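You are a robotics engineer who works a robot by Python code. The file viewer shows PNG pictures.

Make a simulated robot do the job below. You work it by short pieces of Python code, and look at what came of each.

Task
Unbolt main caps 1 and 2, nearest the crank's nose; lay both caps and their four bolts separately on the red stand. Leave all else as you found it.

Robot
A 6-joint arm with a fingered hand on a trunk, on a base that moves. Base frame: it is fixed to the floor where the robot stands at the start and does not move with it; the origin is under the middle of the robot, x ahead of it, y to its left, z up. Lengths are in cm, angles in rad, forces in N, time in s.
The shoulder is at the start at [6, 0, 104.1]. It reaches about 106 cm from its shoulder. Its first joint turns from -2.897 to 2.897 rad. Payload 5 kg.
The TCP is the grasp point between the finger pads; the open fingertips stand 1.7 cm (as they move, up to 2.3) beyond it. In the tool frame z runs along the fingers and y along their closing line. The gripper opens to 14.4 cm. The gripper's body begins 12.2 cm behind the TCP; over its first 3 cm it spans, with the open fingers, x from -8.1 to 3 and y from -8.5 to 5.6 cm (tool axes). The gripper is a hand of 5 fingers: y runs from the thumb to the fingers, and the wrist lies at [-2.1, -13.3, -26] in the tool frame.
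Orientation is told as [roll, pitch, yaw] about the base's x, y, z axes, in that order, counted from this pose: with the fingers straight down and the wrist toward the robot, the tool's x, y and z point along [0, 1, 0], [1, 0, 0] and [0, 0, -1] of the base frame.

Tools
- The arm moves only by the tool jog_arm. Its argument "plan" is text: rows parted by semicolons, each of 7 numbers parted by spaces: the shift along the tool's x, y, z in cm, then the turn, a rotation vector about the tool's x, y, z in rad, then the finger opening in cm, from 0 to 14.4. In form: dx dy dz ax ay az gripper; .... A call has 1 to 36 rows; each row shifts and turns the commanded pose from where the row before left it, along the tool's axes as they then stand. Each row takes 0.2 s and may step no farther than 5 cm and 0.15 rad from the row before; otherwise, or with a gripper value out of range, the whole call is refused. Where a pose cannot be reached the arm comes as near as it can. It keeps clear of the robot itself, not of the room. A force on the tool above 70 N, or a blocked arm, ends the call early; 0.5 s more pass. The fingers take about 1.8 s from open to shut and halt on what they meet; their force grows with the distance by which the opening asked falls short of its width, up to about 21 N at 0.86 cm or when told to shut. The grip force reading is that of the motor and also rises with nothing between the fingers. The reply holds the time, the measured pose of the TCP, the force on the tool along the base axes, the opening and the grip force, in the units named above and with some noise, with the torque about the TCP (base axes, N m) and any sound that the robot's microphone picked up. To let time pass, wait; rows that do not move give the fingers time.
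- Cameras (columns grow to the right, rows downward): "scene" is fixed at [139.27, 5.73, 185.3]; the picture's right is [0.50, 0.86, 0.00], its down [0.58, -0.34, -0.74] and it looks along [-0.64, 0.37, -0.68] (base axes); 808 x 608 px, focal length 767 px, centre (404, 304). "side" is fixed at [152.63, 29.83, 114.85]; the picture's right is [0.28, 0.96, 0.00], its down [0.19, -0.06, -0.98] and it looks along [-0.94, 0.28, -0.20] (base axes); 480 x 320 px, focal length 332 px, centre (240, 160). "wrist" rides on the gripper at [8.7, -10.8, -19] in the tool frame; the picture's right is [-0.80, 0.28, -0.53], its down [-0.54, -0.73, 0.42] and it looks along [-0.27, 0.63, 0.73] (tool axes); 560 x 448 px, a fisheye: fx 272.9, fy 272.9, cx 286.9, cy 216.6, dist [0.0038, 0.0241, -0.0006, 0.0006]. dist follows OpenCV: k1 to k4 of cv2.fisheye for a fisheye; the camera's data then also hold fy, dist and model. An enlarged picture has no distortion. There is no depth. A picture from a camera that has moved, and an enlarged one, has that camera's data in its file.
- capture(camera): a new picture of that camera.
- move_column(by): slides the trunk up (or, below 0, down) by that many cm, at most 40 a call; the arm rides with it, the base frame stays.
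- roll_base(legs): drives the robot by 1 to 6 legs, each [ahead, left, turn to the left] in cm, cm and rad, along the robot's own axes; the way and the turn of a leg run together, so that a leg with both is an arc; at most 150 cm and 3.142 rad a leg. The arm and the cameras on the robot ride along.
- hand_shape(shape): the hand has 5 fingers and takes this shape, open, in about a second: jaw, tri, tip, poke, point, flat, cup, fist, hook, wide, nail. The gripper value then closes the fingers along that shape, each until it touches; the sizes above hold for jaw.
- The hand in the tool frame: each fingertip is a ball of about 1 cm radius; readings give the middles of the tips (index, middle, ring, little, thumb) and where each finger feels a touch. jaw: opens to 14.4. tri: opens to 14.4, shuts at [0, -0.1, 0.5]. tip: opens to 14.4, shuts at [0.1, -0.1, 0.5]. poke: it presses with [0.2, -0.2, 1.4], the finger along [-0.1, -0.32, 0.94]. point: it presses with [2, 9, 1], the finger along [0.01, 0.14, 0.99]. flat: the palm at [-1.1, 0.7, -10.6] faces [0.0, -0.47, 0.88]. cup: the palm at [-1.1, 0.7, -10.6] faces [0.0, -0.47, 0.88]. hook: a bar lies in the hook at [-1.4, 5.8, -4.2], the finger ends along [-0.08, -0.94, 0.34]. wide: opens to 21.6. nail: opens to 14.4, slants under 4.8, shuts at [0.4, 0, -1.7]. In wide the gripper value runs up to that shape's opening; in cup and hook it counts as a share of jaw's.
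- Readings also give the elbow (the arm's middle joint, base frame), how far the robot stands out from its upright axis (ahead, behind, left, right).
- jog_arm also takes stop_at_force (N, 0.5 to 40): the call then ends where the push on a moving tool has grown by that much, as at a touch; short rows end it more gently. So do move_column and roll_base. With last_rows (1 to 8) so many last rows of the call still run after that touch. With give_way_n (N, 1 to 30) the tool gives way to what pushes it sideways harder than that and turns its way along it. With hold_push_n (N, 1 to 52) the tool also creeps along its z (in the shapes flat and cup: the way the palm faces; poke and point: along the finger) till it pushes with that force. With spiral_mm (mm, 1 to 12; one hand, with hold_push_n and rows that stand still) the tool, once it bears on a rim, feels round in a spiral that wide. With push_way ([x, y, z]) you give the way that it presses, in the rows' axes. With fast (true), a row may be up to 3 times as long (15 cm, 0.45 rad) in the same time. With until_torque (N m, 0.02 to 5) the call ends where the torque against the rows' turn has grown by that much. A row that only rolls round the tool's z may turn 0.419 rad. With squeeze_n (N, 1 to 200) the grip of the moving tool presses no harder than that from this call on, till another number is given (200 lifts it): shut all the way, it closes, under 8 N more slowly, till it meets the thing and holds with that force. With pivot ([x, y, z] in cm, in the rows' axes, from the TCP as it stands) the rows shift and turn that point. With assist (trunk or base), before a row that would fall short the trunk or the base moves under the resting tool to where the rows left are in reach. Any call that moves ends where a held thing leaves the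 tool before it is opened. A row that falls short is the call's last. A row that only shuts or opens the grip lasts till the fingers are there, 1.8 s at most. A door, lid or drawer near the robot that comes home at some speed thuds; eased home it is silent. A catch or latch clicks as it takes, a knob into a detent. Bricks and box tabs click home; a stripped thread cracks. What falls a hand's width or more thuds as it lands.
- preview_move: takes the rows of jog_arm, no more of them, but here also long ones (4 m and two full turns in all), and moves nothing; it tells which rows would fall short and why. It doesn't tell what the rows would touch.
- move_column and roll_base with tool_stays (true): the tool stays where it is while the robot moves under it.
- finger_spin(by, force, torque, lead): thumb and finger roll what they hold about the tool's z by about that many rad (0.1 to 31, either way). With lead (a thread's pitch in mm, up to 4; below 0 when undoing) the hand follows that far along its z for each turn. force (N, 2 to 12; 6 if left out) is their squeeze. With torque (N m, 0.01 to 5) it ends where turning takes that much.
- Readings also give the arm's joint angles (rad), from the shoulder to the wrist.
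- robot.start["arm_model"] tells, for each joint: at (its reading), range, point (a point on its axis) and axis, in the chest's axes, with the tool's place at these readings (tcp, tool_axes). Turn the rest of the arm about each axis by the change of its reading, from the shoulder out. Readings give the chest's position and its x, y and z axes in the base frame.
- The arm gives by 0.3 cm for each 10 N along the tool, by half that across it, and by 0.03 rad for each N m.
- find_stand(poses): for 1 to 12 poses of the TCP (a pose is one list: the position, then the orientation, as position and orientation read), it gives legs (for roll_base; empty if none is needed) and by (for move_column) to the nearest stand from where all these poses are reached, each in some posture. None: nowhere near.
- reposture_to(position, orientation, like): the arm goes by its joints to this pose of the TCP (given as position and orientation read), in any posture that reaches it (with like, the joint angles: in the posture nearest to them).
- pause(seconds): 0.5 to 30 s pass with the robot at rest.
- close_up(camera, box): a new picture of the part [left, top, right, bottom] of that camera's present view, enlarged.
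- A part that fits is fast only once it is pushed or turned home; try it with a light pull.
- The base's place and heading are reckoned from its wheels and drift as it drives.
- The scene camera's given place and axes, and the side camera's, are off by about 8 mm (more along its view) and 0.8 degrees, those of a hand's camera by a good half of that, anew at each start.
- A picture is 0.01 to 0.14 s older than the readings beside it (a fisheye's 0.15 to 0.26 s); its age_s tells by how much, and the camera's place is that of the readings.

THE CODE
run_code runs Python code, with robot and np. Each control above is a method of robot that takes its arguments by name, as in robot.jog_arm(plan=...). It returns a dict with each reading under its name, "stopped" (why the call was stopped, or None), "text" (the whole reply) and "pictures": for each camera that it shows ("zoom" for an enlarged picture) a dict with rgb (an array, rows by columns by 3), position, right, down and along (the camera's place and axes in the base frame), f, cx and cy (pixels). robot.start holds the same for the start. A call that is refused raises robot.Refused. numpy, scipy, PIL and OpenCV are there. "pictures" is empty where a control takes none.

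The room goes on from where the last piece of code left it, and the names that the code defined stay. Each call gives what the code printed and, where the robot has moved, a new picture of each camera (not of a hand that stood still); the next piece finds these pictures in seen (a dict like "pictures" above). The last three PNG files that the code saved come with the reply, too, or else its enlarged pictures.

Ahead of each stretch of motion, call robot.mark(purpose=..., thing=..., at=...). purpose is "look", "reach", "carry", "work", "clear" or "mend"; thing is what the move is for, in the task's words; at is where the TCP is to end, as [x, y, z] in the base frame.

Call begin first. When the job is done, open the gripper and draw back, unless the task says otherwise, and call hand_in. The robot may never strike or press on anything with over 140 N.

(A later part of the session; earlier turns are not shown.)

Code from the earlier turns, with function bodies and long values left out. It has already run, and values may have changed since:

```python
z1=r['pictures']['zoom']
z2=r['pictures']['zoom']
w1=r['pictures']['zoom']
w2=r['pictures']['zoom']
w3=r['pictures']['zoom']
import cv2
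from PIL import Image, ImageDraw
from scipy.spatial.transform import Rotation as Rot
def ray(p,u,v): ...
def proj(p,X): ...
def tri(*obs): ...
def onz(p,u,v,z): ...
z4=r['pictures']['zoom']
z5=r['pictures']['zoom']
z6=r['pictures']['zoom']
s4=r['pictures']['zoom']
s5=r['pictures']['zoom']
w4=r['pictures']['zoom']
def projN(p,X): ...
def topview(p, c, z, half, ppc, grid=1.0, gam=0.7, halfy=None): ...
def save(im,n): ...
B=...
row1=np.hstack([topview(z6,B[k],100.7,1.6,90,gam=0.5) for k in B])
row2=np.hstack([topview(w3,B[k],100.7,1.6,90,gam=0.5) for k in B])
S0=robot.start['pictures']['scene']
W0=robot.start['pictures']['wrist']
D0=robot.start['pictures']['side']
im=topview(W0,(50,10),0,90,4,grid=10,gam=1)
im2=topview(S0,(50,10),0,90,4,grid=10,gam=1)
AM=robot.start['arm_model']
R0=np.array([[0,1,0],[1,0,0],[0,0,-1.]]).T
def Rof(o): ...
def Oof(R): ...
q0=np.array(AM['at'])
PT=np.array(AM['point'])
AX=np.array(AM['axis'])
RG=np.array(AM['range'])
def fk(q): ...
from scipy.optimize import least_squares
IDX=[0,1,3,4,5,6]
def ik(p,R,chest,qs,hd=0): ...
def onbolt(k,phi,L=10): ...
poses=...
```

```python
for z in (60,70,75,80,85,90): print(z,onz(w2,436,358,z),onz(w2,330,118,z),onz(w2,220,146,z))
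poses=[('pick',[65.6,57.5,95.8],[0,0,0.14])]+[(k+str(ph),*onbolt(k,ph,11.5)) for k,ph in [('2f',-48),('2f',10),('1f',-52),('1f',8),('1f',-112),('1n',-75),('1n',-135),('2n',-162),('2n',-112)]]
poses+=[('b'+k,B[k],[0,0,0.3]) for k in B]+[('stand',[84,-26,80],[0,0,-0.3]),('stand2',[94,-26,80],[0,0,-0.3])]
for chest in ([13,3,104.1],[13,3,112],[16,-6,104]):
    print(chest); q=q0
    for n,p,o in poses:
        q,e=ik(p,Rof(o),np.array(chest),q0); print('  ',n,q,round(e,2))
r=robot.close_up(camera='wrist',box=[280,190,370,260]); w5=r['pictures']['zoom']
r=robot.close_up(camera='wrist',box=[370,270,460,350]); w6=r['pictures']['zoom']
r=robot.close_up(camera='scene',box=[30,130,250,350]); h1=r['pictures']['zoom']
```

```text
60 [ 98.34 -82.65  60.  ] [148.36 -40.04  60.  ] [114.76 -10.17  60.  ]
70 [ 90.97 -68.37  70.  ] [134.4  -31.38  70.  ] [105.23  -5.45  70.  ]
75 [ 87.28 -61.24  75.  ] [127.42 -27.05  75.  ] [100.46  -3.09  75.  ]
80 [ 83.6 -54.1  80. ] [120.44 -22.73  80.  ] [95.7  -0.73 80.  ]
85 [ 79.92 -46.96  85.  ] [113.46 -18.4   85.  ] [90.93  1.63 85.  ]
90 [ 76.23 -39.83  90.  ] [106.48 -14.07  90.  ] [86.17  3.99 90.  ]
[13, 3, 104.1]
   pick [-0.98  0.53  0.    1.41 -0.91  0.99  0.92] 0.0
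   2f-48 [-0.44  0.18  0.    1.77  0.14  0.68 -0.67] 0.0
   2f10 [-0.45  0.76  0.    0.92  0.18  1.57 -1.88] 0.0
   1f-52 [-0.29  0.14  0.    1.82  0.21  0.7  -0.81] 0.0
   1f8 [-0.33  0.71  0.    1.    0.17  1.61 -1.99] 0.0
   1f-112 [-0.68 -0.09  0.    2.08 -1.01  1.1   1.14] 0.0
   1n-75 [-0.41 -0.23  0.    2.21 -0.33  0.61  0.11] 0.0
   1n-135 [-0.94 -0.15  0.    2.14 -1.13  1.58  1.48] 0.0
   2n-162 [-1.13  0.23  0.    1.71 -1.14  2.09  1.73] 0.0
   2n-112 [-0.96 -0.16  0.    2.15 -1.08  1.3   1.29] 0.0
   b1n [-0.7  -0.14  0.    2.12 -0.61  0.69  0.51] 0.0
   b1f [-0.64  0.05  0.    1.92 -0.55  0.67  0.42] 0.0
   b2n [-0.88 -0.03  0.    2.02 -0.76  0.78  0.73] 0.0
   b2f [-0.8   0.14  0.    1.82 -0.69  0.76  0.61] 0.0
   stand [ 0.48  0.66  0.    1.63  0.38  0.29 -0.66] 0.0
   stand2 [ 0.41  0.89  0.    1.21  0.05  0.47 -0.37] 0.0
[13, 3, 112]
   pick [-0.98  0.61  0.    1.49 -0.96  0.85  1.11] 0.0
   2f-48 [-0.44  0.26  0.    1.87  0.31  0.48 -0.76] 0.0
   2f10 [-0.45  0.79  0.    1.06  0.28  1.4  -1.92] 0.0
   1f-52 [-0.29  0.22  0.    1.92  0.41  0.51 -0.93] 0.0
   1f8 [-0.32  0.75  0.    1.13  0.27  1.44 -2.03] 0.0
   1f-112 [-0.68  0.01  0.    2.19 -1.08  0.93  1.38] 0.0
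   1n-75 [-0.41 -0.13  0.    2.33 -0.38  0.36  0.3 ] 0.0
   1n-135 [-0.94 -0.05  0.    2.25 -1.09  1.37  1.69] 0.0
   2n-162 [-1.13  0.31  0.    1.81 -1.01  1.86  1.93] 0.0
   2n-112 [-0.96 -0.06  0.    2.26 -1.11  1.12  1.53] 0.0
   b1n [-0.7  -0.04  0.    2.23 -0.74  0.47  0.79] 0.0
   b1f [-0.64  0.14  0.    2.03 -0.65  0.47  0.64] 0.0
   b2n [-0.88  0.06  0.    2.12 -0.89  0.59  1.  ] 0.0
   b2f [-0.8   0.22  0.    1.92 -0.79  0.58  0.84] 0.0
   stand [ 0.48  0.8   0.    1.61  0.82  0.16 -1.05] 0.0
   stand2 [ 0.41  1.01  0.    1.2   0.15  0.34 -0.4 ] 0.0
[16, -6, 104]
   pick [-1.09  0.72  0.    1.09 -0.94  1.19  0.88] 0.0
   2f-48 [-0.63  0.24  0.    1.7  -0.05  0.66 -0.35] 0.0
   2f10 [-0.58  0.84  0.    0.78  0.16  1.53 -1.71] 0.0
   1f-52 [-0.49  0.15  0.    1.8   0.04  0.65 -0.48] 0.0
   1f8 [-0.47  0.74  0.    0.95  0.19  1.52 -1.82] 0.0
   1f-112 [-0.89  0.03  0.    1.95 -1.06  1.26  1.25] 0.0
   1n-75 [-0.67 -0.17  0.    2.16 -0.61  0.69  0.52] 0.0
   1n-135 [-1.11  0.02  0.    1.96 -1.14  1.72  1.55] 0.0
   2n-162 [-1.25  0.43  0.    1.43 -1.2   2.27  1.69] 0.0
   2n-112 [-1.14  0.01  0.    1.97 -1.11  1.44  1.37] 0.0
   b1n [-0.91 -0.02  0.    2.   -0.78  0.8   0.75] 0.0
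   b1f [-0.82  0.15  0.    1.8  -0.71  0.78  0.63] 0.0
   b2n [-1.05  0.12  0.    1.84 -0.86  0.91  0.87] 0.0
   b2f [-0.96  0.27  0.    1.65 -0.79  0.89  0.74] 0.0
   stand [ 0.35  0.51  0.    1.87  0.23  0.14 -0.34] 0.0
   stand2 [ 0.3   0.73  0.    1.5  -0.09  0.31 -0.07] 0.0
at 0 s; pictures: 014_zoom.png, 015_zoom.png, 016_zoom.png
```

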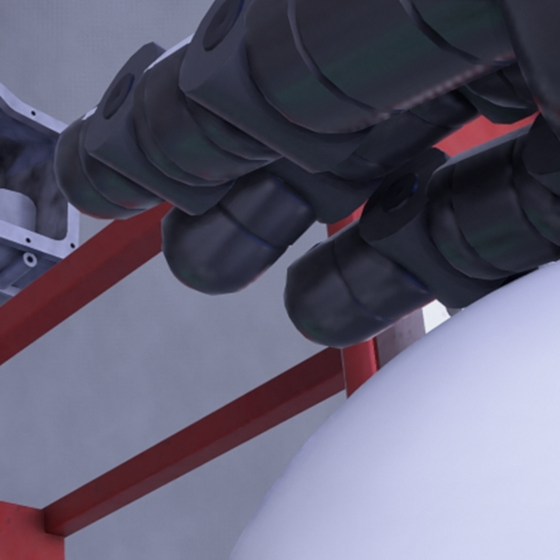

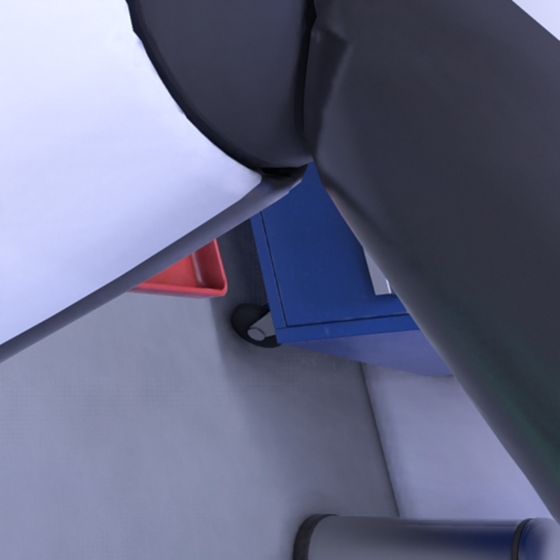

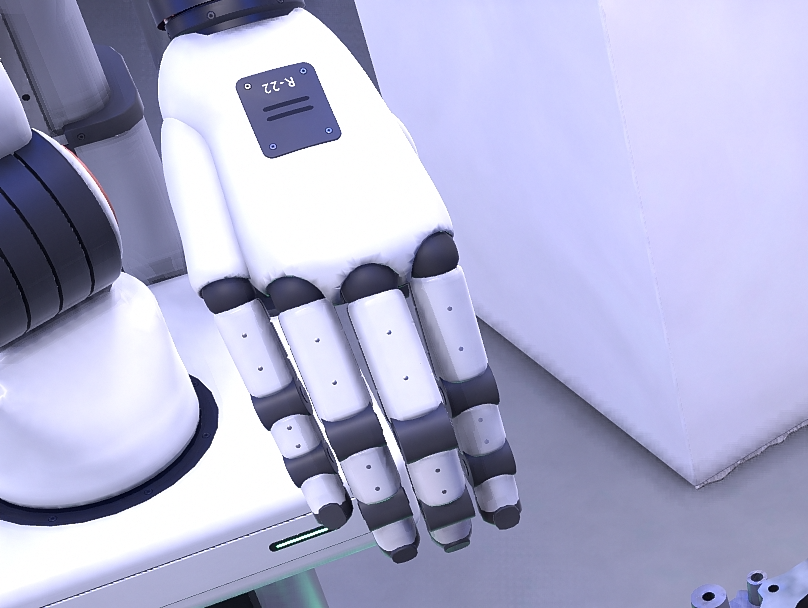

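```python
LOG=[]
ST={'r':robot.start,'g':14.4}
def show(r,full=False):
    print('t',r['clock'],'pos',r['position'],'ori',r['orientation'],'F',r['contact_force'],'T',r['wrist_torque'],'w',r['grip_width'],'ff',r['finger_force'],'stopped:',r['stopped'])
    if full: print(r['text'])
def upd(r,full=False):
    ST['r']=r; LOG.append(r); show(r,full); return r
def cur():
    r=ST['r']; return np.array(r['position'],float),Rof(r['orientation'])
def rows_from(poses,p=None,R=None):
    if p is None: p,R=cur()
    out=[]
    for P,Q,g in poses:
        d=R.T@(P-p); a=Rot.from_matrix(R.T@Q).as_rotvec()
        out.append(' '.join('%.4f'%x for x in [*d,*a,g])); p,R=P,Q
    return '; '.join(out)
def path(wps,step=3.5,astep=0.12,blend=3.0,ease=True,p=None,R=None,g=None):
    # wps: list of (pos,R,grip); a smooth path with rounded corners
    if p is None: p,R=cur()
    g=ST['g'] if g is None else g
    W=[(p,R,g)]+[(np.array(a,float),b,c) for a,b,c in wps]
    P=[];V=[];G=[]
    for (a,Ra,ga),(b,Rb,gb) in zip(W[:-1],W[1:]):
        rv=Rot.from_matrix(Rb@Ra.T).as_rotvec()
        L=max(np.linalg.norm(b-a),np.linalg.norm(rv)*step/astep,0.02); n=max(int(np.ceil(L/0.1)),1)
        for t in np.arange(n)/n:
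            P.append(a+(b-a)*t); V.append((Rot.from_rotvec(rv*t)*Rot.from_matrix(Ra)).as_quat()); G.append(ga+(gb-ga)*t)
    P.append(W[-1][0]);V.append(Rot.from_matrix(W[-1][1]).as_quat());G.append(W[-1][2])
    P=np.array(P);V=np.array(V);G=np.array(G)
    for i in range(1,len(V)):
        if V[i]@V[i-1]<0: V[i]*=-1
    N=len(P); h=int(blend/0.1)
    def at(i):
        k=min(h,i,N-1-i); q=V[i-k:i+k+1].mean(0)
        return P[i-k:i+k+1].mean(0),Rot.from_quat(q/np.linalg.norm(q)).as_matrix(),float(G[i])
    L=(N-1)*0.1; n=max(int(np.ceil(L/step)),1)
    w=np.ones(n)
    if ease and n>=2:
        n+=1; w=np.ones(n); w[0]=0.55; w[-1]=0.45
    s=np.cumsum(w)/w.sum()
    return [at(int(round(x*(N-1)))) for x in s]
def run(poses,full=False,**kw):
    r=None; p,R=cur()
    for i in range(0,len(poses),36):
        ch=poses[i:i+36]
        r=robot.jog_arm(plan=rows_from(ch,p,R),**kw); ST['g']=ch[-1][2]; upd(r,full)
        if r['stopped']: break
        p,R=ch[-1][0],ch[-1][1]
    return r
def Ry(yaw_deg): return Rof([0,0,np.radians(yaw_deg)])
robot.mark(purpose='reach',thing='14 mm spanner',at=[65.5,58,95.8])
r=upd(robot.roll_base(legs=[[13,3,0]]),True)
r=upd(robot.hand_shape(shape='tri'),True)
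ps=path([([65.5,58,107],Ry(8.4),3.6)])
print(robot.preview_move(plan=rows_from(ps))['text'])
```

```text
t 1.6 pos [66.33, 20.18, 116.86] ori [-0.001, 0.003, 0.005] F [-0.7, -0.9, -0.3] T [-0.02, -0.01, -0.01] w 14.39 ff 0.0 stopped: None
clock: 1.6
position: [66.33, 20.18, 116.86]
orientation: [-0.001, 0.003, 0.005]
contact_force: [-0.7, -0.9, -0.3]
wrist_torque: [-0.02, -0.01, -0.01]
grip_width: 14.39
finger_force: 0.0
shape: jaw
fingertips: [[0.93, 8.13, 0.51], [-1.54, 8.14, 0.59], [-3.88, 8.29, 0.0], [-6.13, 8.02, -2.7], [-0.06, -8.31, 0.34]]
joint angles: [-0.41, -0.223, 0.0, 1.805, -0.606, 1.147, 0.188]
elbow: [15.12, 1.59, 139.36]
trunk travel left (down, up): [-45.0, 14.0]
robot x, y, heading: [12.87, 3.33, 0.002]
stands out: [64.1, 31.9, 31.9, 31.9]
chest position: [13.11, 3.15, 104.02]
chest axes: [[1.0, 0.0008, -0.0006], [-0.0008, 1.0, -0.0008], [0.0006, 0.0008, 1.0]]
t 2.5 pos [66.31, 20.18, 116.91] ori [-0.001, 0.001, 0.004] F [0.3, 0.0, 0.8] T [-0.02, 0.01, 0.01] w 14.24 ff 0.0 stopped: None
clock: 2.5
position: [66.31, 20.18, 116.91]
orientation: [-0.001, 0.001, 0.004]
contact_force: [0.3, 0.0, 0.8]
wrist_torque: [-0.02, 0.01, 0.01]
grip_width: 14.24
finger_force: 0.0
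shape: tri
fingertips: [[1.18, 8.08, 0.57], [-1.25, 8.22, 0.66], [-3.6, -1.02, -7.16], [-5.21, -1.26, -7.98], [-0.06, -8.31, 0.34]]
joint angles: [-0.412, -0.225, 0.0, 1.805, -0.607, 1.148, 0.192]
elbow: [15.12, 1.59, 139.36]
trunk travel left (down, up): [-45.0, 14.0]
robot x, y, heading: [12.88, 3.33, 0.002]
stands out: [64.1, 31.9, 31.9, 31.9]
chest position: [13.1, 3.15, 104.03]
chest axes: [[1.0, 0.0008, -0.0004], [-0.0008, 1.0, -0.0007], [0.0004, 0.0007, 1.0]]
every row is in reach
fingertips at the last pose, as now bent (base frame): [[73.4, 60.2, 106.6], [73.8, 57.8, 106.5], [65.1, 54.2, 114.3], [65.0, 52.5, 115.1], [57.3, 56.7, 106.8]]
at 2 s; pictures: scene, wrist, side
```

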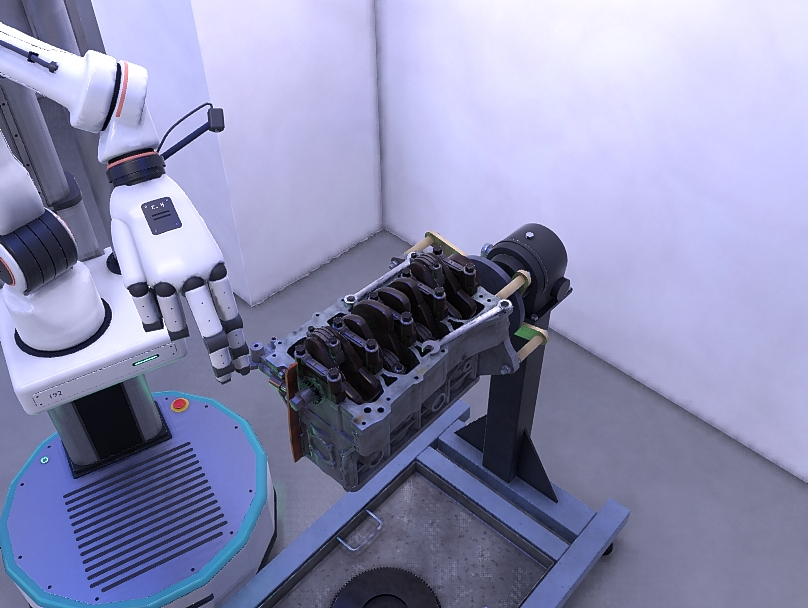

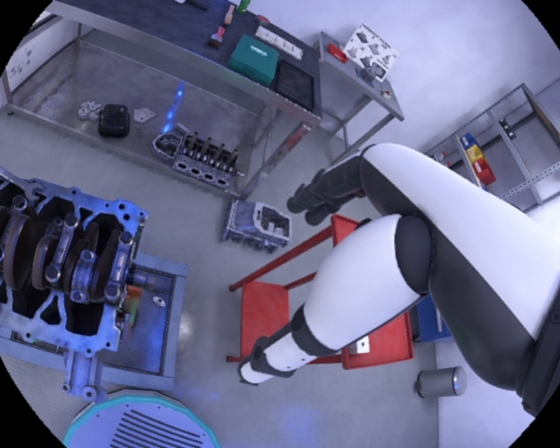

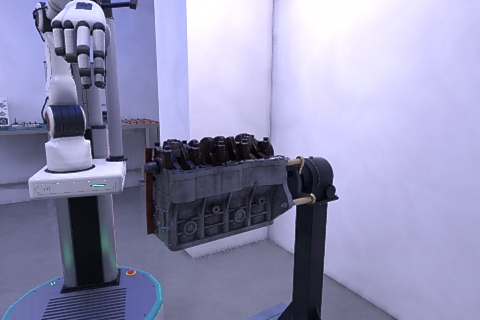

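```python
W1=seen['wrist']; RW1=ST['r']
r=robot.close_up(camera='wrist',box=[40,200,150,310]); wa=r['pictures']['zoom']
r=robot.close_up(camera='wrist',box=[300,200,440,390]); wb=r['pictures']['zoom']
r=robot.close_up(camera='wrist',box=[0,160,170,380]); wc=r['pictures']['zoom']
print({k:v for k,v in wa.items() if k!='rgb'})
```

```text
{'position': array([ 55.37,  28.97, 135.94]), 'right': array([ 0.29, -0.8 ,  0.53]), 'down': array([-0.73, -0.54, -0.42]), 'along': array([ 0.63, -0.27, -0.73]), 'f': 747.5, 'cx': 969.2, 'cy': 127.4, 'age_s': 0.177}
at 2 s; pictures: 021_zoom.png, 022_zoom.png, 023_zoom.png
```

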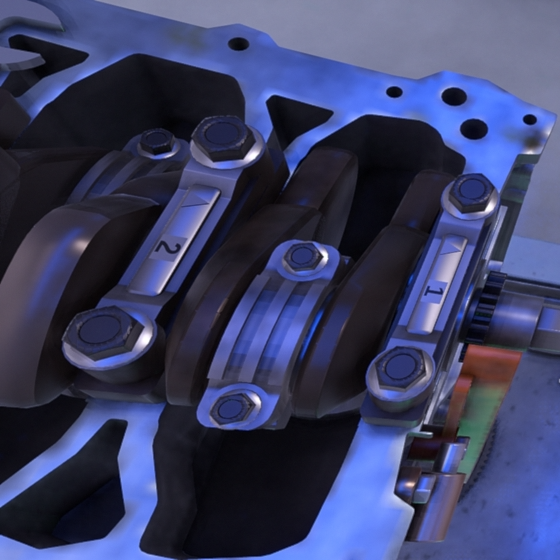

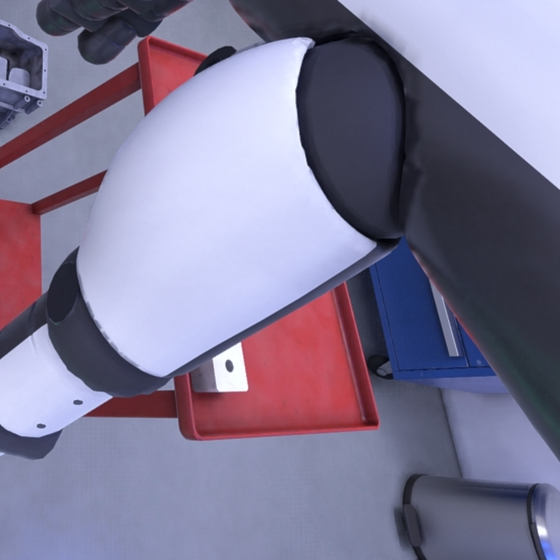

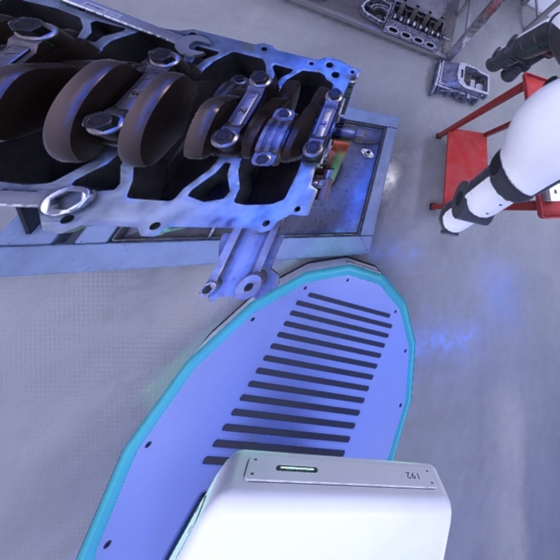

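```python
r=run(ps,True)
RW2=r
c=robot.close_up(camera='scene',box=[350,150,550,350]); h2=c['pictures']['zoom']
c=robot.close_up(camera='side',box=[200,70,320,170]); h3=c['pictures']['zoom']
c=robot.close_up(camera='wrist',box=[90,180,330,420]); wd=c['pictures']['zoom']
```

```text
t 6.2 pos [65.7, 57.72, 107.16] ori [0.004, -0.002, 0.14] F [-0.5, 0.0, -0.3] T [0.0, -0.03, 0.01] w 3.48 ff 0.0 stopped: None
clock: 6.2
position: [65.7, 57.72, 107.16]
orientation: [0.004, -0.002, 0.14]
contact_force: [-0.5, 0.0, -0.3]
wrist_torque: [0.0, -0.03, 0.01]
grip_width: 3.48
finger_force: 0.0
shape: tri
fingertips: [[1.18, 2.83, 0.54], [-1.16, 2.81, 0.63], [-3.56, -1.01, -7.92], [-5.23, -1.13, -8.76], [0.06, -2.87, 0.45]]
joint angles: [-0.981, 0.463, 0.0, 1.222, -0.883, 1.243, 0.674]
elbow: [29.54, 19.22, 133.84]
joints allow a turn about the tool's z of: [0.698, -1.92]
trunk travel left (down, up): [-45.0, 14.0]
robot x, y, heading: [12.87, 3.33, 0.002]
stands out: [61.1, 31.9, 63.2, 31.9]
chest position: [13.03, 3.42, 104.16]
chest axes: [[1.0, 0.0008, -0.0007], [-0.0008, 1.0, -0.0019], [0.0007, 0.0019, 1.0]]
at 6 s; pictures: scene, wrist, side, 025_zoom.png, 026_zoom.png, 027_zoom.png
```

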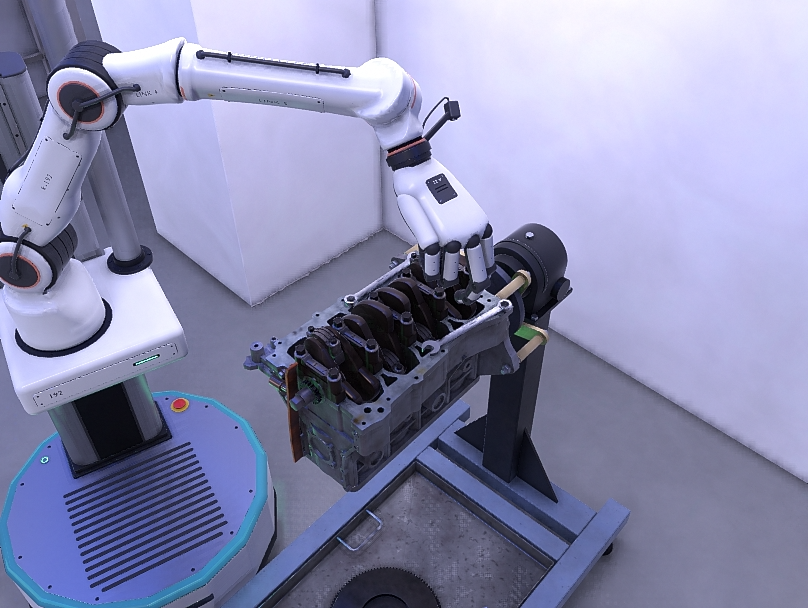

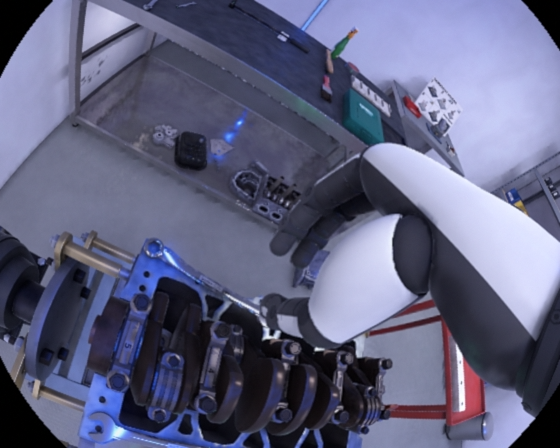

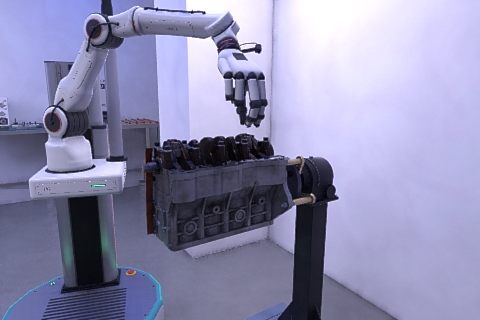

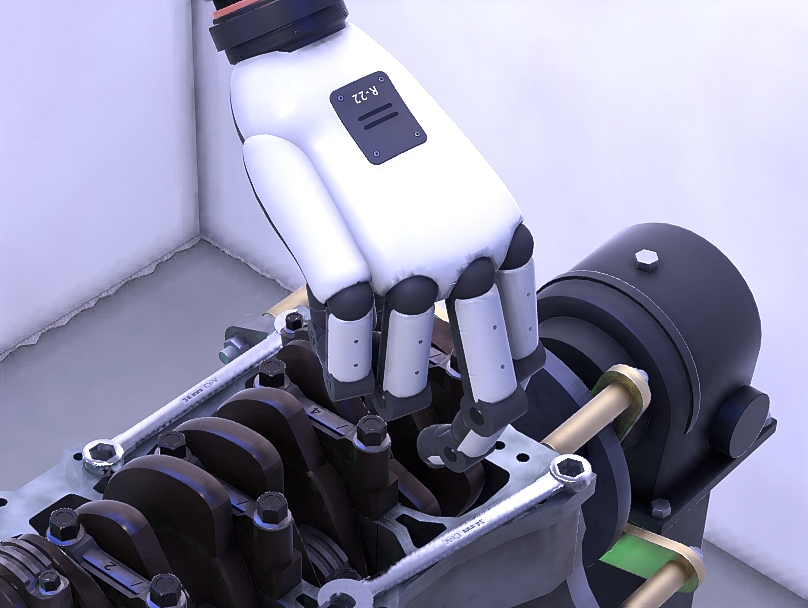

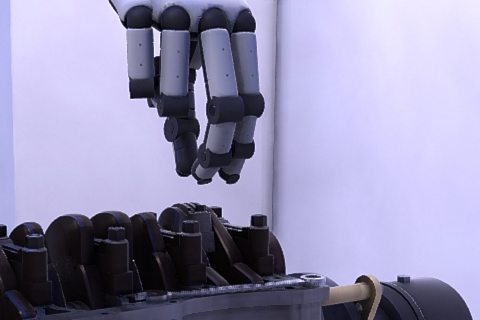

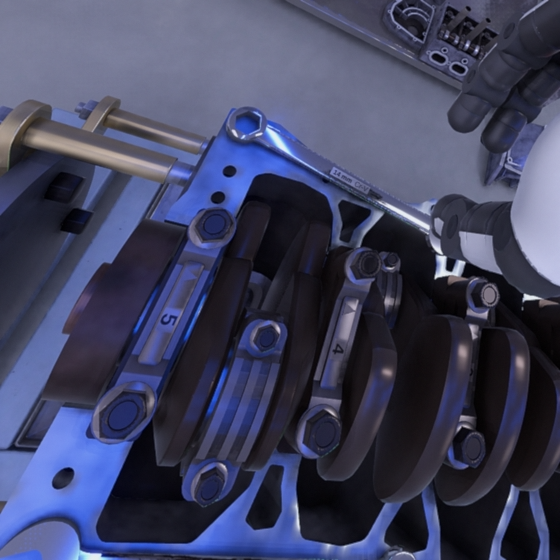

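```python
W2=seen['wrist']
def zoom_at(cam,X,half,ref=None):
    ref=ref or (seen[cam] if cam!='wrist' else robot.capture(camera='wrist')['pictures']['wrist'])
    u,v=proj(ref,X); H,Wd=ref['rgb'].shape[:2]
    hx=half; hy=half*(H/Wd if cam!='wrist' else 1)
    u=min(max(u,hx),Wd-hx); v=min(max(v,hy),H-hy)
    return robot.close_up(camera=cam,box=[int(u-hx),int(v-hy),int(u+hx),int(v+hy)])['pictures']['zoom']
we=zoom_at('wrist',(61,68,95),45,W2)
wf=zoom_at('wrist',(64,60,95),45,W2)
wg=zoom_at('wrist',(54,60,100),45,W2)
wh=zoom_at('wrist',(61,44,100),50,W2)
wi=robot.close_up(camera='wrist',box=[245,215,355,335])['pictures']['zoom']
h4=zoom_at('scene',(65.7,57.7,105),67); h5=zoom_at('side',(65.7,57.7,108),40)
save(np.vstack([np.hstack([we['rgb'],wf['rgb']]),np.hstack([wg['rgb'],wh['rgb']])]),'a.png')
def tipsW(r):
    R=Rof(r['orientation']);return np.array(r['position'])+np.array(r['fingertips'])@R.T
def drawballs(p,Xs,rad=1.0,col=(0,255,0)):
    im=p['rgb'].copy()
    for X in Xs:
        d=X-p['position']; L=np.linalg.norm(d); d/=L
        a=np.cross(d,[0.3,0.2,1]);a/=np.linalg.norm(a);b=np.cross(d,a)
        pts=np.array([proj(p,X+rad*(np.cos(t)*a+np.sin(t)*b)) for t in np.linspace(0,6.283,40)])
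        cv2.polylines(im,[np.round(pts*16).astype(np.int32)],True,col,1,cv2.LINE_AA,4)
    return im
def gam(im,g=0.6): return (255*(im/255.)**g).astype('u1')
T=tipsW(RW2)[[0,1,4]]
save(gam(drawballs(wi,T)),'b.png')
a=gam(drawballs(h4,T)); b=cv2.resize(gam(drawballs(h5,T)),(912,608))
save(np.hstack([a,b]),'c.png')
```

```text
at 6 s; pictures: a.png, b.png, c.png
```

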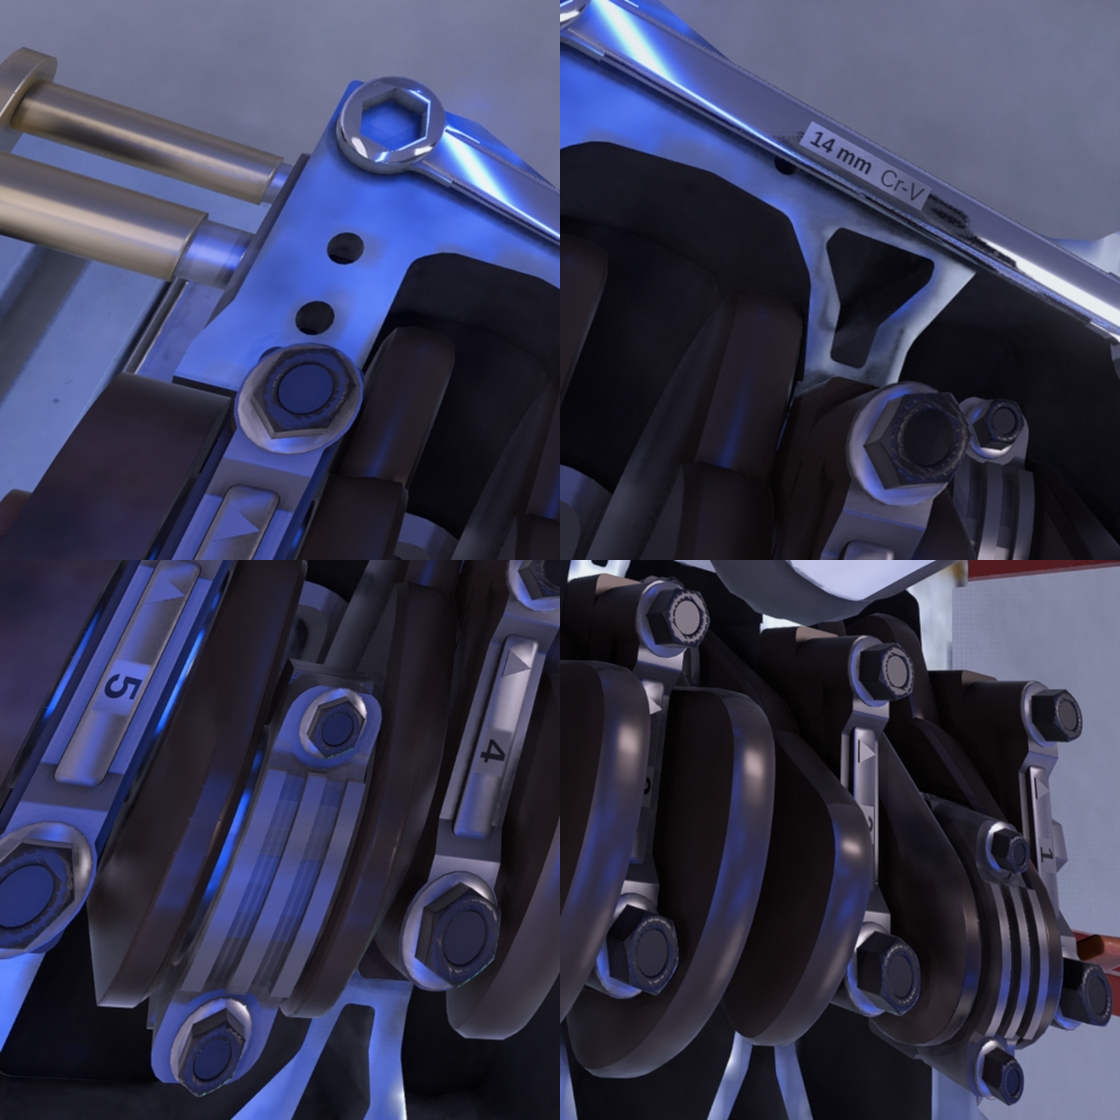

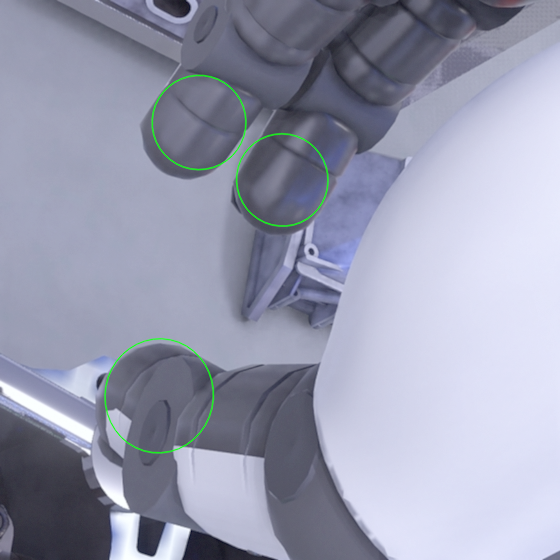

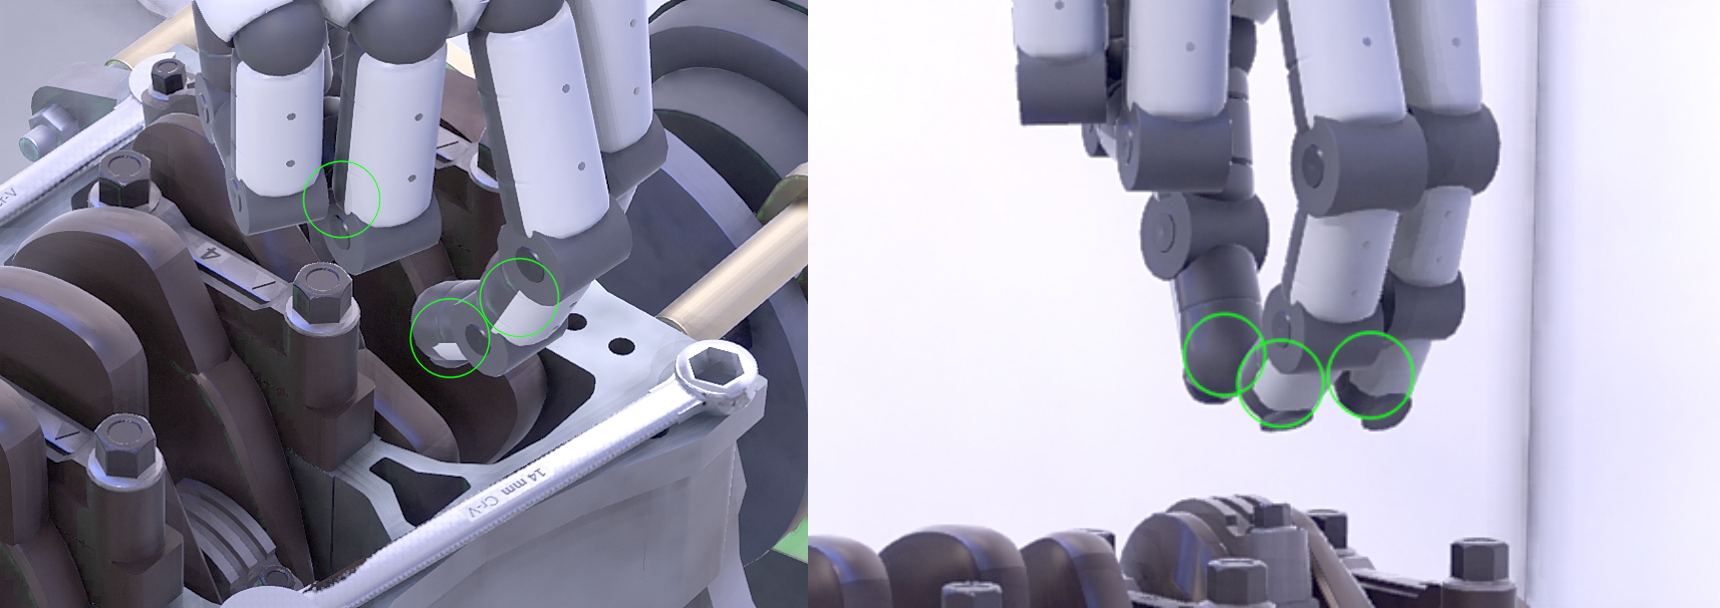

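```python
from scipy import ndimage as ndi
def circfit(p,X,rad,search=0.7,ppc=60,mode='edge'):
    half=rad+search+0.3
    im=topview(p,X[:2],X[2],half,ppc,grid=0,gam=0.5); g=ndi.gaussian_filter(im.astype(float).mean(2),1.2)
    n=g.shape[0]; gy,gx=np.gradient(g)
    th=np.linspace(0,2*np.pi,48,endpoint=False); best=(-1e9,)
    def score(cx,cy,r):
        xs=cx[...,None]+r*np.cos(th); ys=cy[...,None]+r*np.sin(th)
        if mode=='hole':
            v=ndi.map_coordinates(gx,[ys,xs],order=1)*np.cos(th)+ndi.map_coordinates(gy,[ys,xs],order=1)*np.sin(th)
            return (np.sign(v)*np.sqrt(np.abs(v))).mean(-1)
        f=lambda rr: ndi.map_coordinates(g,[cy[...,None]+rr*np.sin(th),cx[...,None]+rr*np.cos(th)],order=1)
        v=np.abs(f(r)-0.5*(f(r-3.5)+f(r+3.5)))
        return np.sqrt(v).mean(-1)
    o=np.arange(-search*ppc,search*ppc,1.0); CX,CY=np.meshgrid(n/2+o,n/2+o)
    for r in np.arange(rad*0.93,rad*1.08,0.015)*ppc:
        s=score(CX,CY,r); i=np.unravel_index(s.argmax(),s.shape)
        if s[i]>best[0]: best=(s[i],CX[i],CY[i],r)
    o=np.arange(-1,1.01,0.25); CX,CY=np.meshgrid(best[1]+o,best[2]+o); s=score(CX,CY,best[3]); i=np.unravel_index(s.argmax(),s.shape)
    cx,cy,r=CX[i],CY[i],best[3]
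    Y=np.array([X[0]+(cx-n/2)/ppc,X[1]-(cy-n/2)/ppc,X[2]])
    cv2.circle(im,(int(cx*16),int(cy*16)),int(r*16),(0,255,0),1,cv2.LINE_AA,4)
    return Y,r/ppc,cv2.resize(im,(130,130))
ev=np.array([-0.307,0.952,0]); 
F={}
for i in range(5):
    F['%dn'%(i+1)]=(B['1n']+8.1*i*ev,0.47,'edge'); F['%df'%(i+1)]=(B['1f']+8.1*i*ev,0.47,'edge')
for k,x,y,r_ in [('A',71.96,38.62,.45),('B',72.92,40.35,.42),('C',73.87,36.96,.29),('D',71.64,42.39,.29),('E',70.08,48.34,.33),('F',49.24,41.03,.33),('I',60.95,68.7,.37),('J',59.35,68.1,.37)]:
    F[k]=(np.array([x,y,94.8]),r_,'hole')
views={'S':[(z6,['1n','1f','2n','2f','3f','D','F']),(z1,['A','B','C','E']),(z4,['3n','4n','4f','5n']),(z2,['5f','I','J'])],
'W0':[(w3,['1n','1f','2n','2f','A','B','C','D','E']),(w4,['F','3n'])],
'W1':[(wa,['1n','1f','2n','2f','A','B','C','D','E'])],
'W2':[(we,['I','J','5f']),(wf,['4f']),(wg,['5n','4n']),(wh,['3n','3f','2n','2f','1f'])]}
OBS=[];tiles=[]
for v,l in views.items():
    for p,ks in l:
        for k in ks:
            Y,r_,im=circfit(p,F[k][0],F[k][1],mode=F[k][2]); cv2.putText(im,v+' '+k,(2,12),0,0.45,(255,255,0),1); tiles.append(im)
            OBS.append((v,k,p,proj(p,Y))); print(v,k,Y-F[k][0],round(r_,2))
def sheet(t,n=10):
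    t=list(t)
    while len(t)%n: t.append(np.zeros_like(t[0]))
    return np.vstack([np.hstack(t[i:i+n]) for i in range(0,len(t),n)])
save(sheet(tiles),'a.png')
```

```text
S 1n [0.02 0.   0.  ] 0.44
S 1f [ 0.03 -0.07  0.  ] 0.44
S 2n [-0.03  0.09  0.  ] 0.44
S 2f [-0.02  0.02  0.  ] 0.44
S 3f [-0.07  0.12  0.  ] 0.45
S D [0.   0.03 0.  ] 0.3
S F [-0.06  0.09  0.  ] 0.34
S A [ 0.12 -0.07  0.  ] 0.48
S B [ 0.1  -0.05  0.  ] 0.45
S C [ 0.02 -0.02  0.  ] 0.3
S E [-0.01  0.04  0.  ] 0.35
S 3n [-0.08  0.17  0.  ] 0.45
S 4n [-0.15  0.28  0.  ] 0.45
S 4f [-0.12  0.24  0.  ] 0.45
S 5n [-0.21  0.41  0.  ] 0.45
S 5f [-0.2   0.36  0.  ] 0.45
S I [-0.02  0.01  0.  ] 0.37
S J [-0.    0.01  0.  ] 0.37
W0 1n [0.07 0.04 0.  ] 0.45
W0 1f [ 0.04 -0.03  0.  ] 0.45
W0 2n [-0.5  -0.64  0.  ] 0.44
W0 2f [-0.71 -0.7   0.  ] 0.5
W0 A [-0.09  0.08  0.  ] 0.48
W0 B [-0.01 -0.1   0.  ] 0.45
W0 C [-0.03 -0.    0.  ] 0.3
W0 D [-0.03 -0.02  0.  ] 0.3
W0 E [-0.02 -0.1   0.  ] 0.34
W0 F [ 0.   -0.02  0.  ] 0.34
W0 3n [-0.02  0.42  0.  ] 0.45
W1 1n [-0.05  0.15  0.  ] 0.45
W1 1f [-0.04  0.1   0.  ] 0.45
W1 2n [-0.1   0.17  0.  ] 0.45
W1 2f [-0.08  0.1   0.  ] 0.45
W1 A [-0.2   0.01  0.  ] 0.48
W1 B [-0.17  0.19  0.  ] 0.45
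W1 C [-0.12  0.13  0.  ] 0.3
W1 D [-0.14  0.13  0.  ] 0.3
W1 E [-0.14  0.07  0.  ] 0.34
W2 I [-0.59  0.65  0.  ] 0.34
W2 J [ 0.4 -0.7  0. ] 0.34
W2 5f [ 0.39 -0.51  0.  ] 0.45
W2 4f [ 0.46 -0.55  0.  ] 0.48
W2 5n [ 0.32 -0.52  0.  ] 0.44
W2 4n [ 0.37 -0.56  0.  ] 0.45
W2 3n [ 0.43 -0.63  0.  ] 0.45
W2 3f [ 0.51 -0.63  0.  ] 0.47
W2 2n [ 0.49 -0.68  0.  ] 0.45
W2 2f [ 0.56 -0.68  0.  ] 0.47
W2 1f [ 0.6 -0.7  0. ] 0.47
at 6 s; pictures: a.png
```

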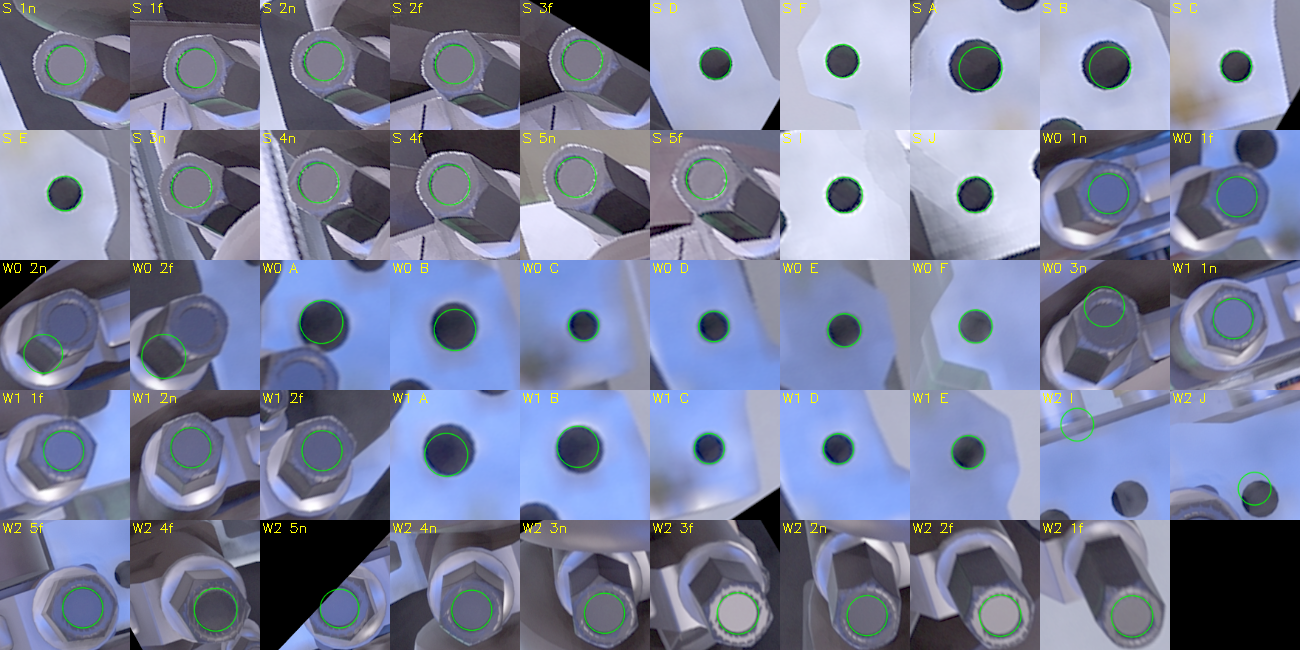

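```python
F['A']=(F['A'][0],0.57,'hole');F['B']=(F['B'][0],0.52,'hole')
for k in list(F):
    if F[k][2]=='edge': F[k]=(F[k][0],0.445,'edge')
off={'S':np.zeros(3),'W0':np.zeros(3),'W1':np.array([-.1,.12,0]),'W2':np.array([.45,-.6,0])}
OBS=[];tiles=[]
for v,l in views.items():
    for p,ks in l:
        for k in ks:
            X=F[k][0]+off[v]
            if v=='W2' and k in 'IJ': X=X+np.array([0.1,-0.3,0])
            if v=='S' and k[0] in '45': X=X+np.array([-.15,.3,0])
            if (v,k) in [('W2','5n'),('W0','3n')]: continue
            Y,r_,im=circfit(p,X,F[k][1],search=0.25,mode=F[k][2]); cv2.putText(im,v+' '+k,(2,12),0,0.45,(255,255,0),1); tiles.append(im)
            OBS.append((v,k,p,proj(p,Y)))
save(sheet(tiles),'a.png')
# side camera, by hand
for k,p,uv in [('1n',s5,(103,77)),('1f',s5,(165,98)),('2n',s5,(266,64)),('2f',s5,(335,82)),('3f',s4,(68,68)),('4f',s4,(208,56)),('5f',s4,(335,45)),('A',s5,(251,252)),('B',s5,(293,255)),('C',s5,(214,265)),('D',s5,(339,244)),('E',s5,(466,229))]:
    OBS.append(('D',k,p,np.array(uv,float)))
# fingertips: (camera, picture, point in reading frame, pixel)
TOBS=[('W2',wi,T[0],(189,131)),('W2',wi,T[1],(279,188)),('S',h4,T[1],(455,326)),('D',h5,T[0],((1372-808)/1.9,380/1.9)),('D',h5,T[1],((1279-808)/1.9,384/1.9)),('D',h5,T[2],((1222-808)/1.9,358/1.9))]
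def corr(p,e,kind):
    q=dict(p); A=np.array([p['right'],p['down'],p['along']]).T
    A2=A@Rot.from_rotvec(e[3:6]).as_matrix()
    q['position']=p['position']+A@e[:3]; q['right'],q['down'],q['along']=A2.T
    return q
def shiftcam(p,d):
    q=dict(p); Rz=Rot.from_rotvec(d[3:6]).as_matrix()
    q['position']=p['position']+d[:3]
    for k in('right','down','along'): q[k]=Rz@p[k]
    return q
def bundle(OBS,TOBS,verbose=True):
    keys=sorted({o[1] for o in OBS}); wv=sorted({o[0] for o in OBS if o[0][0]=='W'})
    x0=np.r_[np.zeros(18+6*len(wv)),np.concatenate([F[k][0] for k in keys])]
    def cams(x,v,p):
        if v=='S': return corr(p,x[0:6],0)
        if v=='D': return corr(p,x[6:12],0)
        i=18+6*wv.index(v); return shiftcam(corr(p,x[12:18],0),x[i:i+6])
    o=18+6*len(wv)
    def res(x):
        r=[]
        for v,k,p,uv in OBS:
            X=x[o+3*keys.index(k):][:3]; c=cams(x,v,p); O,d=ray(c,*uv); e=(X-O)-d*((X-O)@d)
            r+=list(e/(0.06 if v=='D' else 0.02))
        for v,p,X,uv in TOBS:
            c=corr(p,x[12:18],0) if v[0]=='W' else cams(x,v,p); O,d=ray(c,*uv); e=(X-O)-d*((X-O)@d); r+=list(e/0.2)
        r+=list(x[0:3]/[.5,.5,.9])+list(x[3:6]/0.009)+list(x[6:9]/[.5,.5,.9])+list(x[9:12]/0.009)+list(x[12:15]/0.3)+list(x[15:18]/0.005)
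        for i,v in enumerate(wv):
            s=[.3,.3,.06,.002,.002,.004] if v=='W0' else [.06]*3+[.002]*3
            r+=list(x[18+6*i:24+6*i]/s)
        return np.array(r)
    s=least_squares(res,x0,loss='soft_l1',f_scale=2); x=s.x
    if verbose:
        print('cost',s.cost,'n',len(s.fun)); 
        for n,i in [('S',0),('D',6),('W',12)]+[(v,18+6*j) for j,v in enumerate(wv)]: print(n,x[i:i+3],np.degrees(x[i+3:i+6]))
        e=np.linalg.norm(s.fun[:3*len(OBS)].reshape(-1,3),axis=1); print([(OBS[i][0],OBS[i][1],round(e[i],1)) for i in np.where(e>2)[0]])
        print('tips',np.linalg.norm(s.fun[3*len(OBS):3*len(OBS)+3*len(TOBS)].reshape(-1,3),axis=1)*0.2)
    return x,{k:x[o+3*i:o+3*i+3] for i,k in enumerate(keys)},wv
xb,PX,wv=bundle(OBS,TOBS)
for k in PX: print(k,PX[k])
```

```text
cost 11.383945459725101 n 231
S [0.5  0.05 1.62] [-0.05 -0.22  0.35]
D [-0.21 -0.02 -0.51] [ 0.01  0.14 -0.43]
W [-0.04 -0.13  0.19] [0.1  0.41 0.54]
W0 [0.04 0.18 0.02] [-0.01  0.01  0.02]
W1 [ 0.02 -0.02 -0.02] [-0.05 -0.06 -0.03]
W2 [-0.02  0.02 -0.  ] [ 0.07 -0.   -0.03]
[]
tips [0.09 0.04 0.1  0.01 0.1  0.11]
1f [ 67.62  35.6  101.12]
1n [ 60.76  33.42 101.11]
2f [ 65.2   43.23 101.14]
2n [ 58.33  41.07 101.12]
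3f [ 62.79  50.86 101.17]
3n [ 55.92  48.68 101.15]
4f [ 60.36  58.51 101.18]
4n [ 53.5   56.31 101.17]
5f [ 57.94  66.12 101.22]
5n [ 53.5   62.37 103.49]
A [72.29 38.51 95.36]
B [73.26 40.2  95.37]
C [74.17 36.86 95.37]
D [72.   42.23 95.37]
E [70.5  48.04 95.38]
F [49.83 41.03 95.3 ]
I [61.72 67.85 95.45]
J [60.16 67.28 95.45]
at 6 s; pictures: a.png
```

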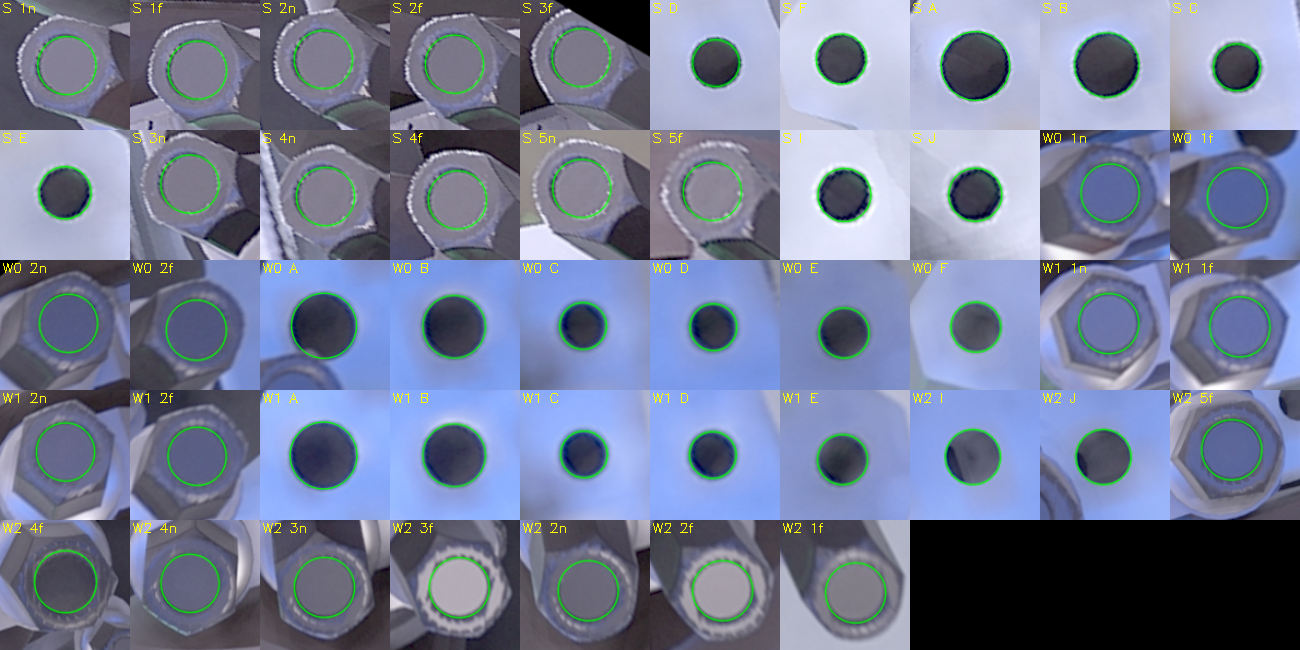

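```python
CAL={'S':xb[0:6],'D':xb[6:12],'W':xb[12:18]}
def C(p):
    if np.linalg.norm(p['position']-S0['position'])<0.1: return corr(p,CAL['S'],0)
    if np.linalg.norm(p['position']-D0['position'])<0.1: return corr(p,CAL['D'],0)
    return corr(p,CAL['W'],0)
def toT(X,r): return Rof(r['orientation']).T@(np.array(X)-np.array(r['position']))
print('ring top',tri((C(z5),628,143),(C(we),394,114)))
print('text 1',tri((C(z5),455,253),(C(wf),257,141)), 'V',tri((C(z5),385,290),(C(wf),357,194)))
# thumb DIP joint: +x face seen by wrist cam, -x face seen by side cam
o1,d1=ray(C(wi),156,432); o2,d2=ray(C(h5),(1160-808)/1.9,237/1.9)
Rt=Rof(RW2['orientation'])
for w in (1.8,2.0,2.2):
    o2b=o2+Rt[:,0]*w
    A=np.array([d1,-d2]).T; t=np.linalg.lstsq(A,o2b-o1,rcond=None)[0]; print(w,toT(o1+t[0]*d1,RW2),toT(o2+t[1]*d2,RW2))
for uv in [(290,445),(85,470),(130,510),(250,535)]:
    o,d=ray(C(wi),*uv); ot=toT(o,RW2); dt=Rt.T@d
    print(uv,[ (ot+dt*(x-ot[0])/dt[0]).round(1) for x in (1,0)])
im=topview(C(W2),(60,59),95.4,11,45,gam=0.6)
save(np.hstack([topview(C(z5),(65.5,61),96.05,5,45,halfy=11,gam=0.8),topview(C(wf),(65.5,61),96.05,5,45,halfy=11),topview(C(wd),(62.5,61),95.4,8,45,halfy=11)]),'a.png')
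save(np.hstack([topview(C(z5),(64.4,69),96.3,2.5,110,gam=0.9),topview(C(we),(64.4,69),96.3,2.5,110)]),'b.png')
```

```text
ring top (array([64.59, 69.05, 96.42]), array([0.01, 0.01]))
text 1 (array([65.38, 62.54, 95.97]), array([0.08, 0.08])) V (array([65.68, 60.08, 96.03]), array([0.04, 0.04]))
1.8 [ 1.21 -4.33 -2.34] [-1.01 -4.53 -2.46]
2.0 [ 1.23 -4.35 -2.39] [-1.03 -4.48 -2.46]
2.2 [ 1.25 -4.37 -2.43] [-1.06 -4.42 -2.47]
(290, 445) [array([ 1. , -5. , -5.9]), array([ 0. , -4.3, -4.3])]
(85, 470) [array([ 1. , -4.5,  0.4]), array([ 0. , -3.7,  2.8])]
(130, 510) [array([ 1. , -5.4, -1.9]), array([ 0. , -4.7,  0.3])]
(250, 535) [array([ 1. , -6.1, -5.5]), array([ 0. , -5.6, -3.8])]
at 6 s; pictures: a.png, b.png
```

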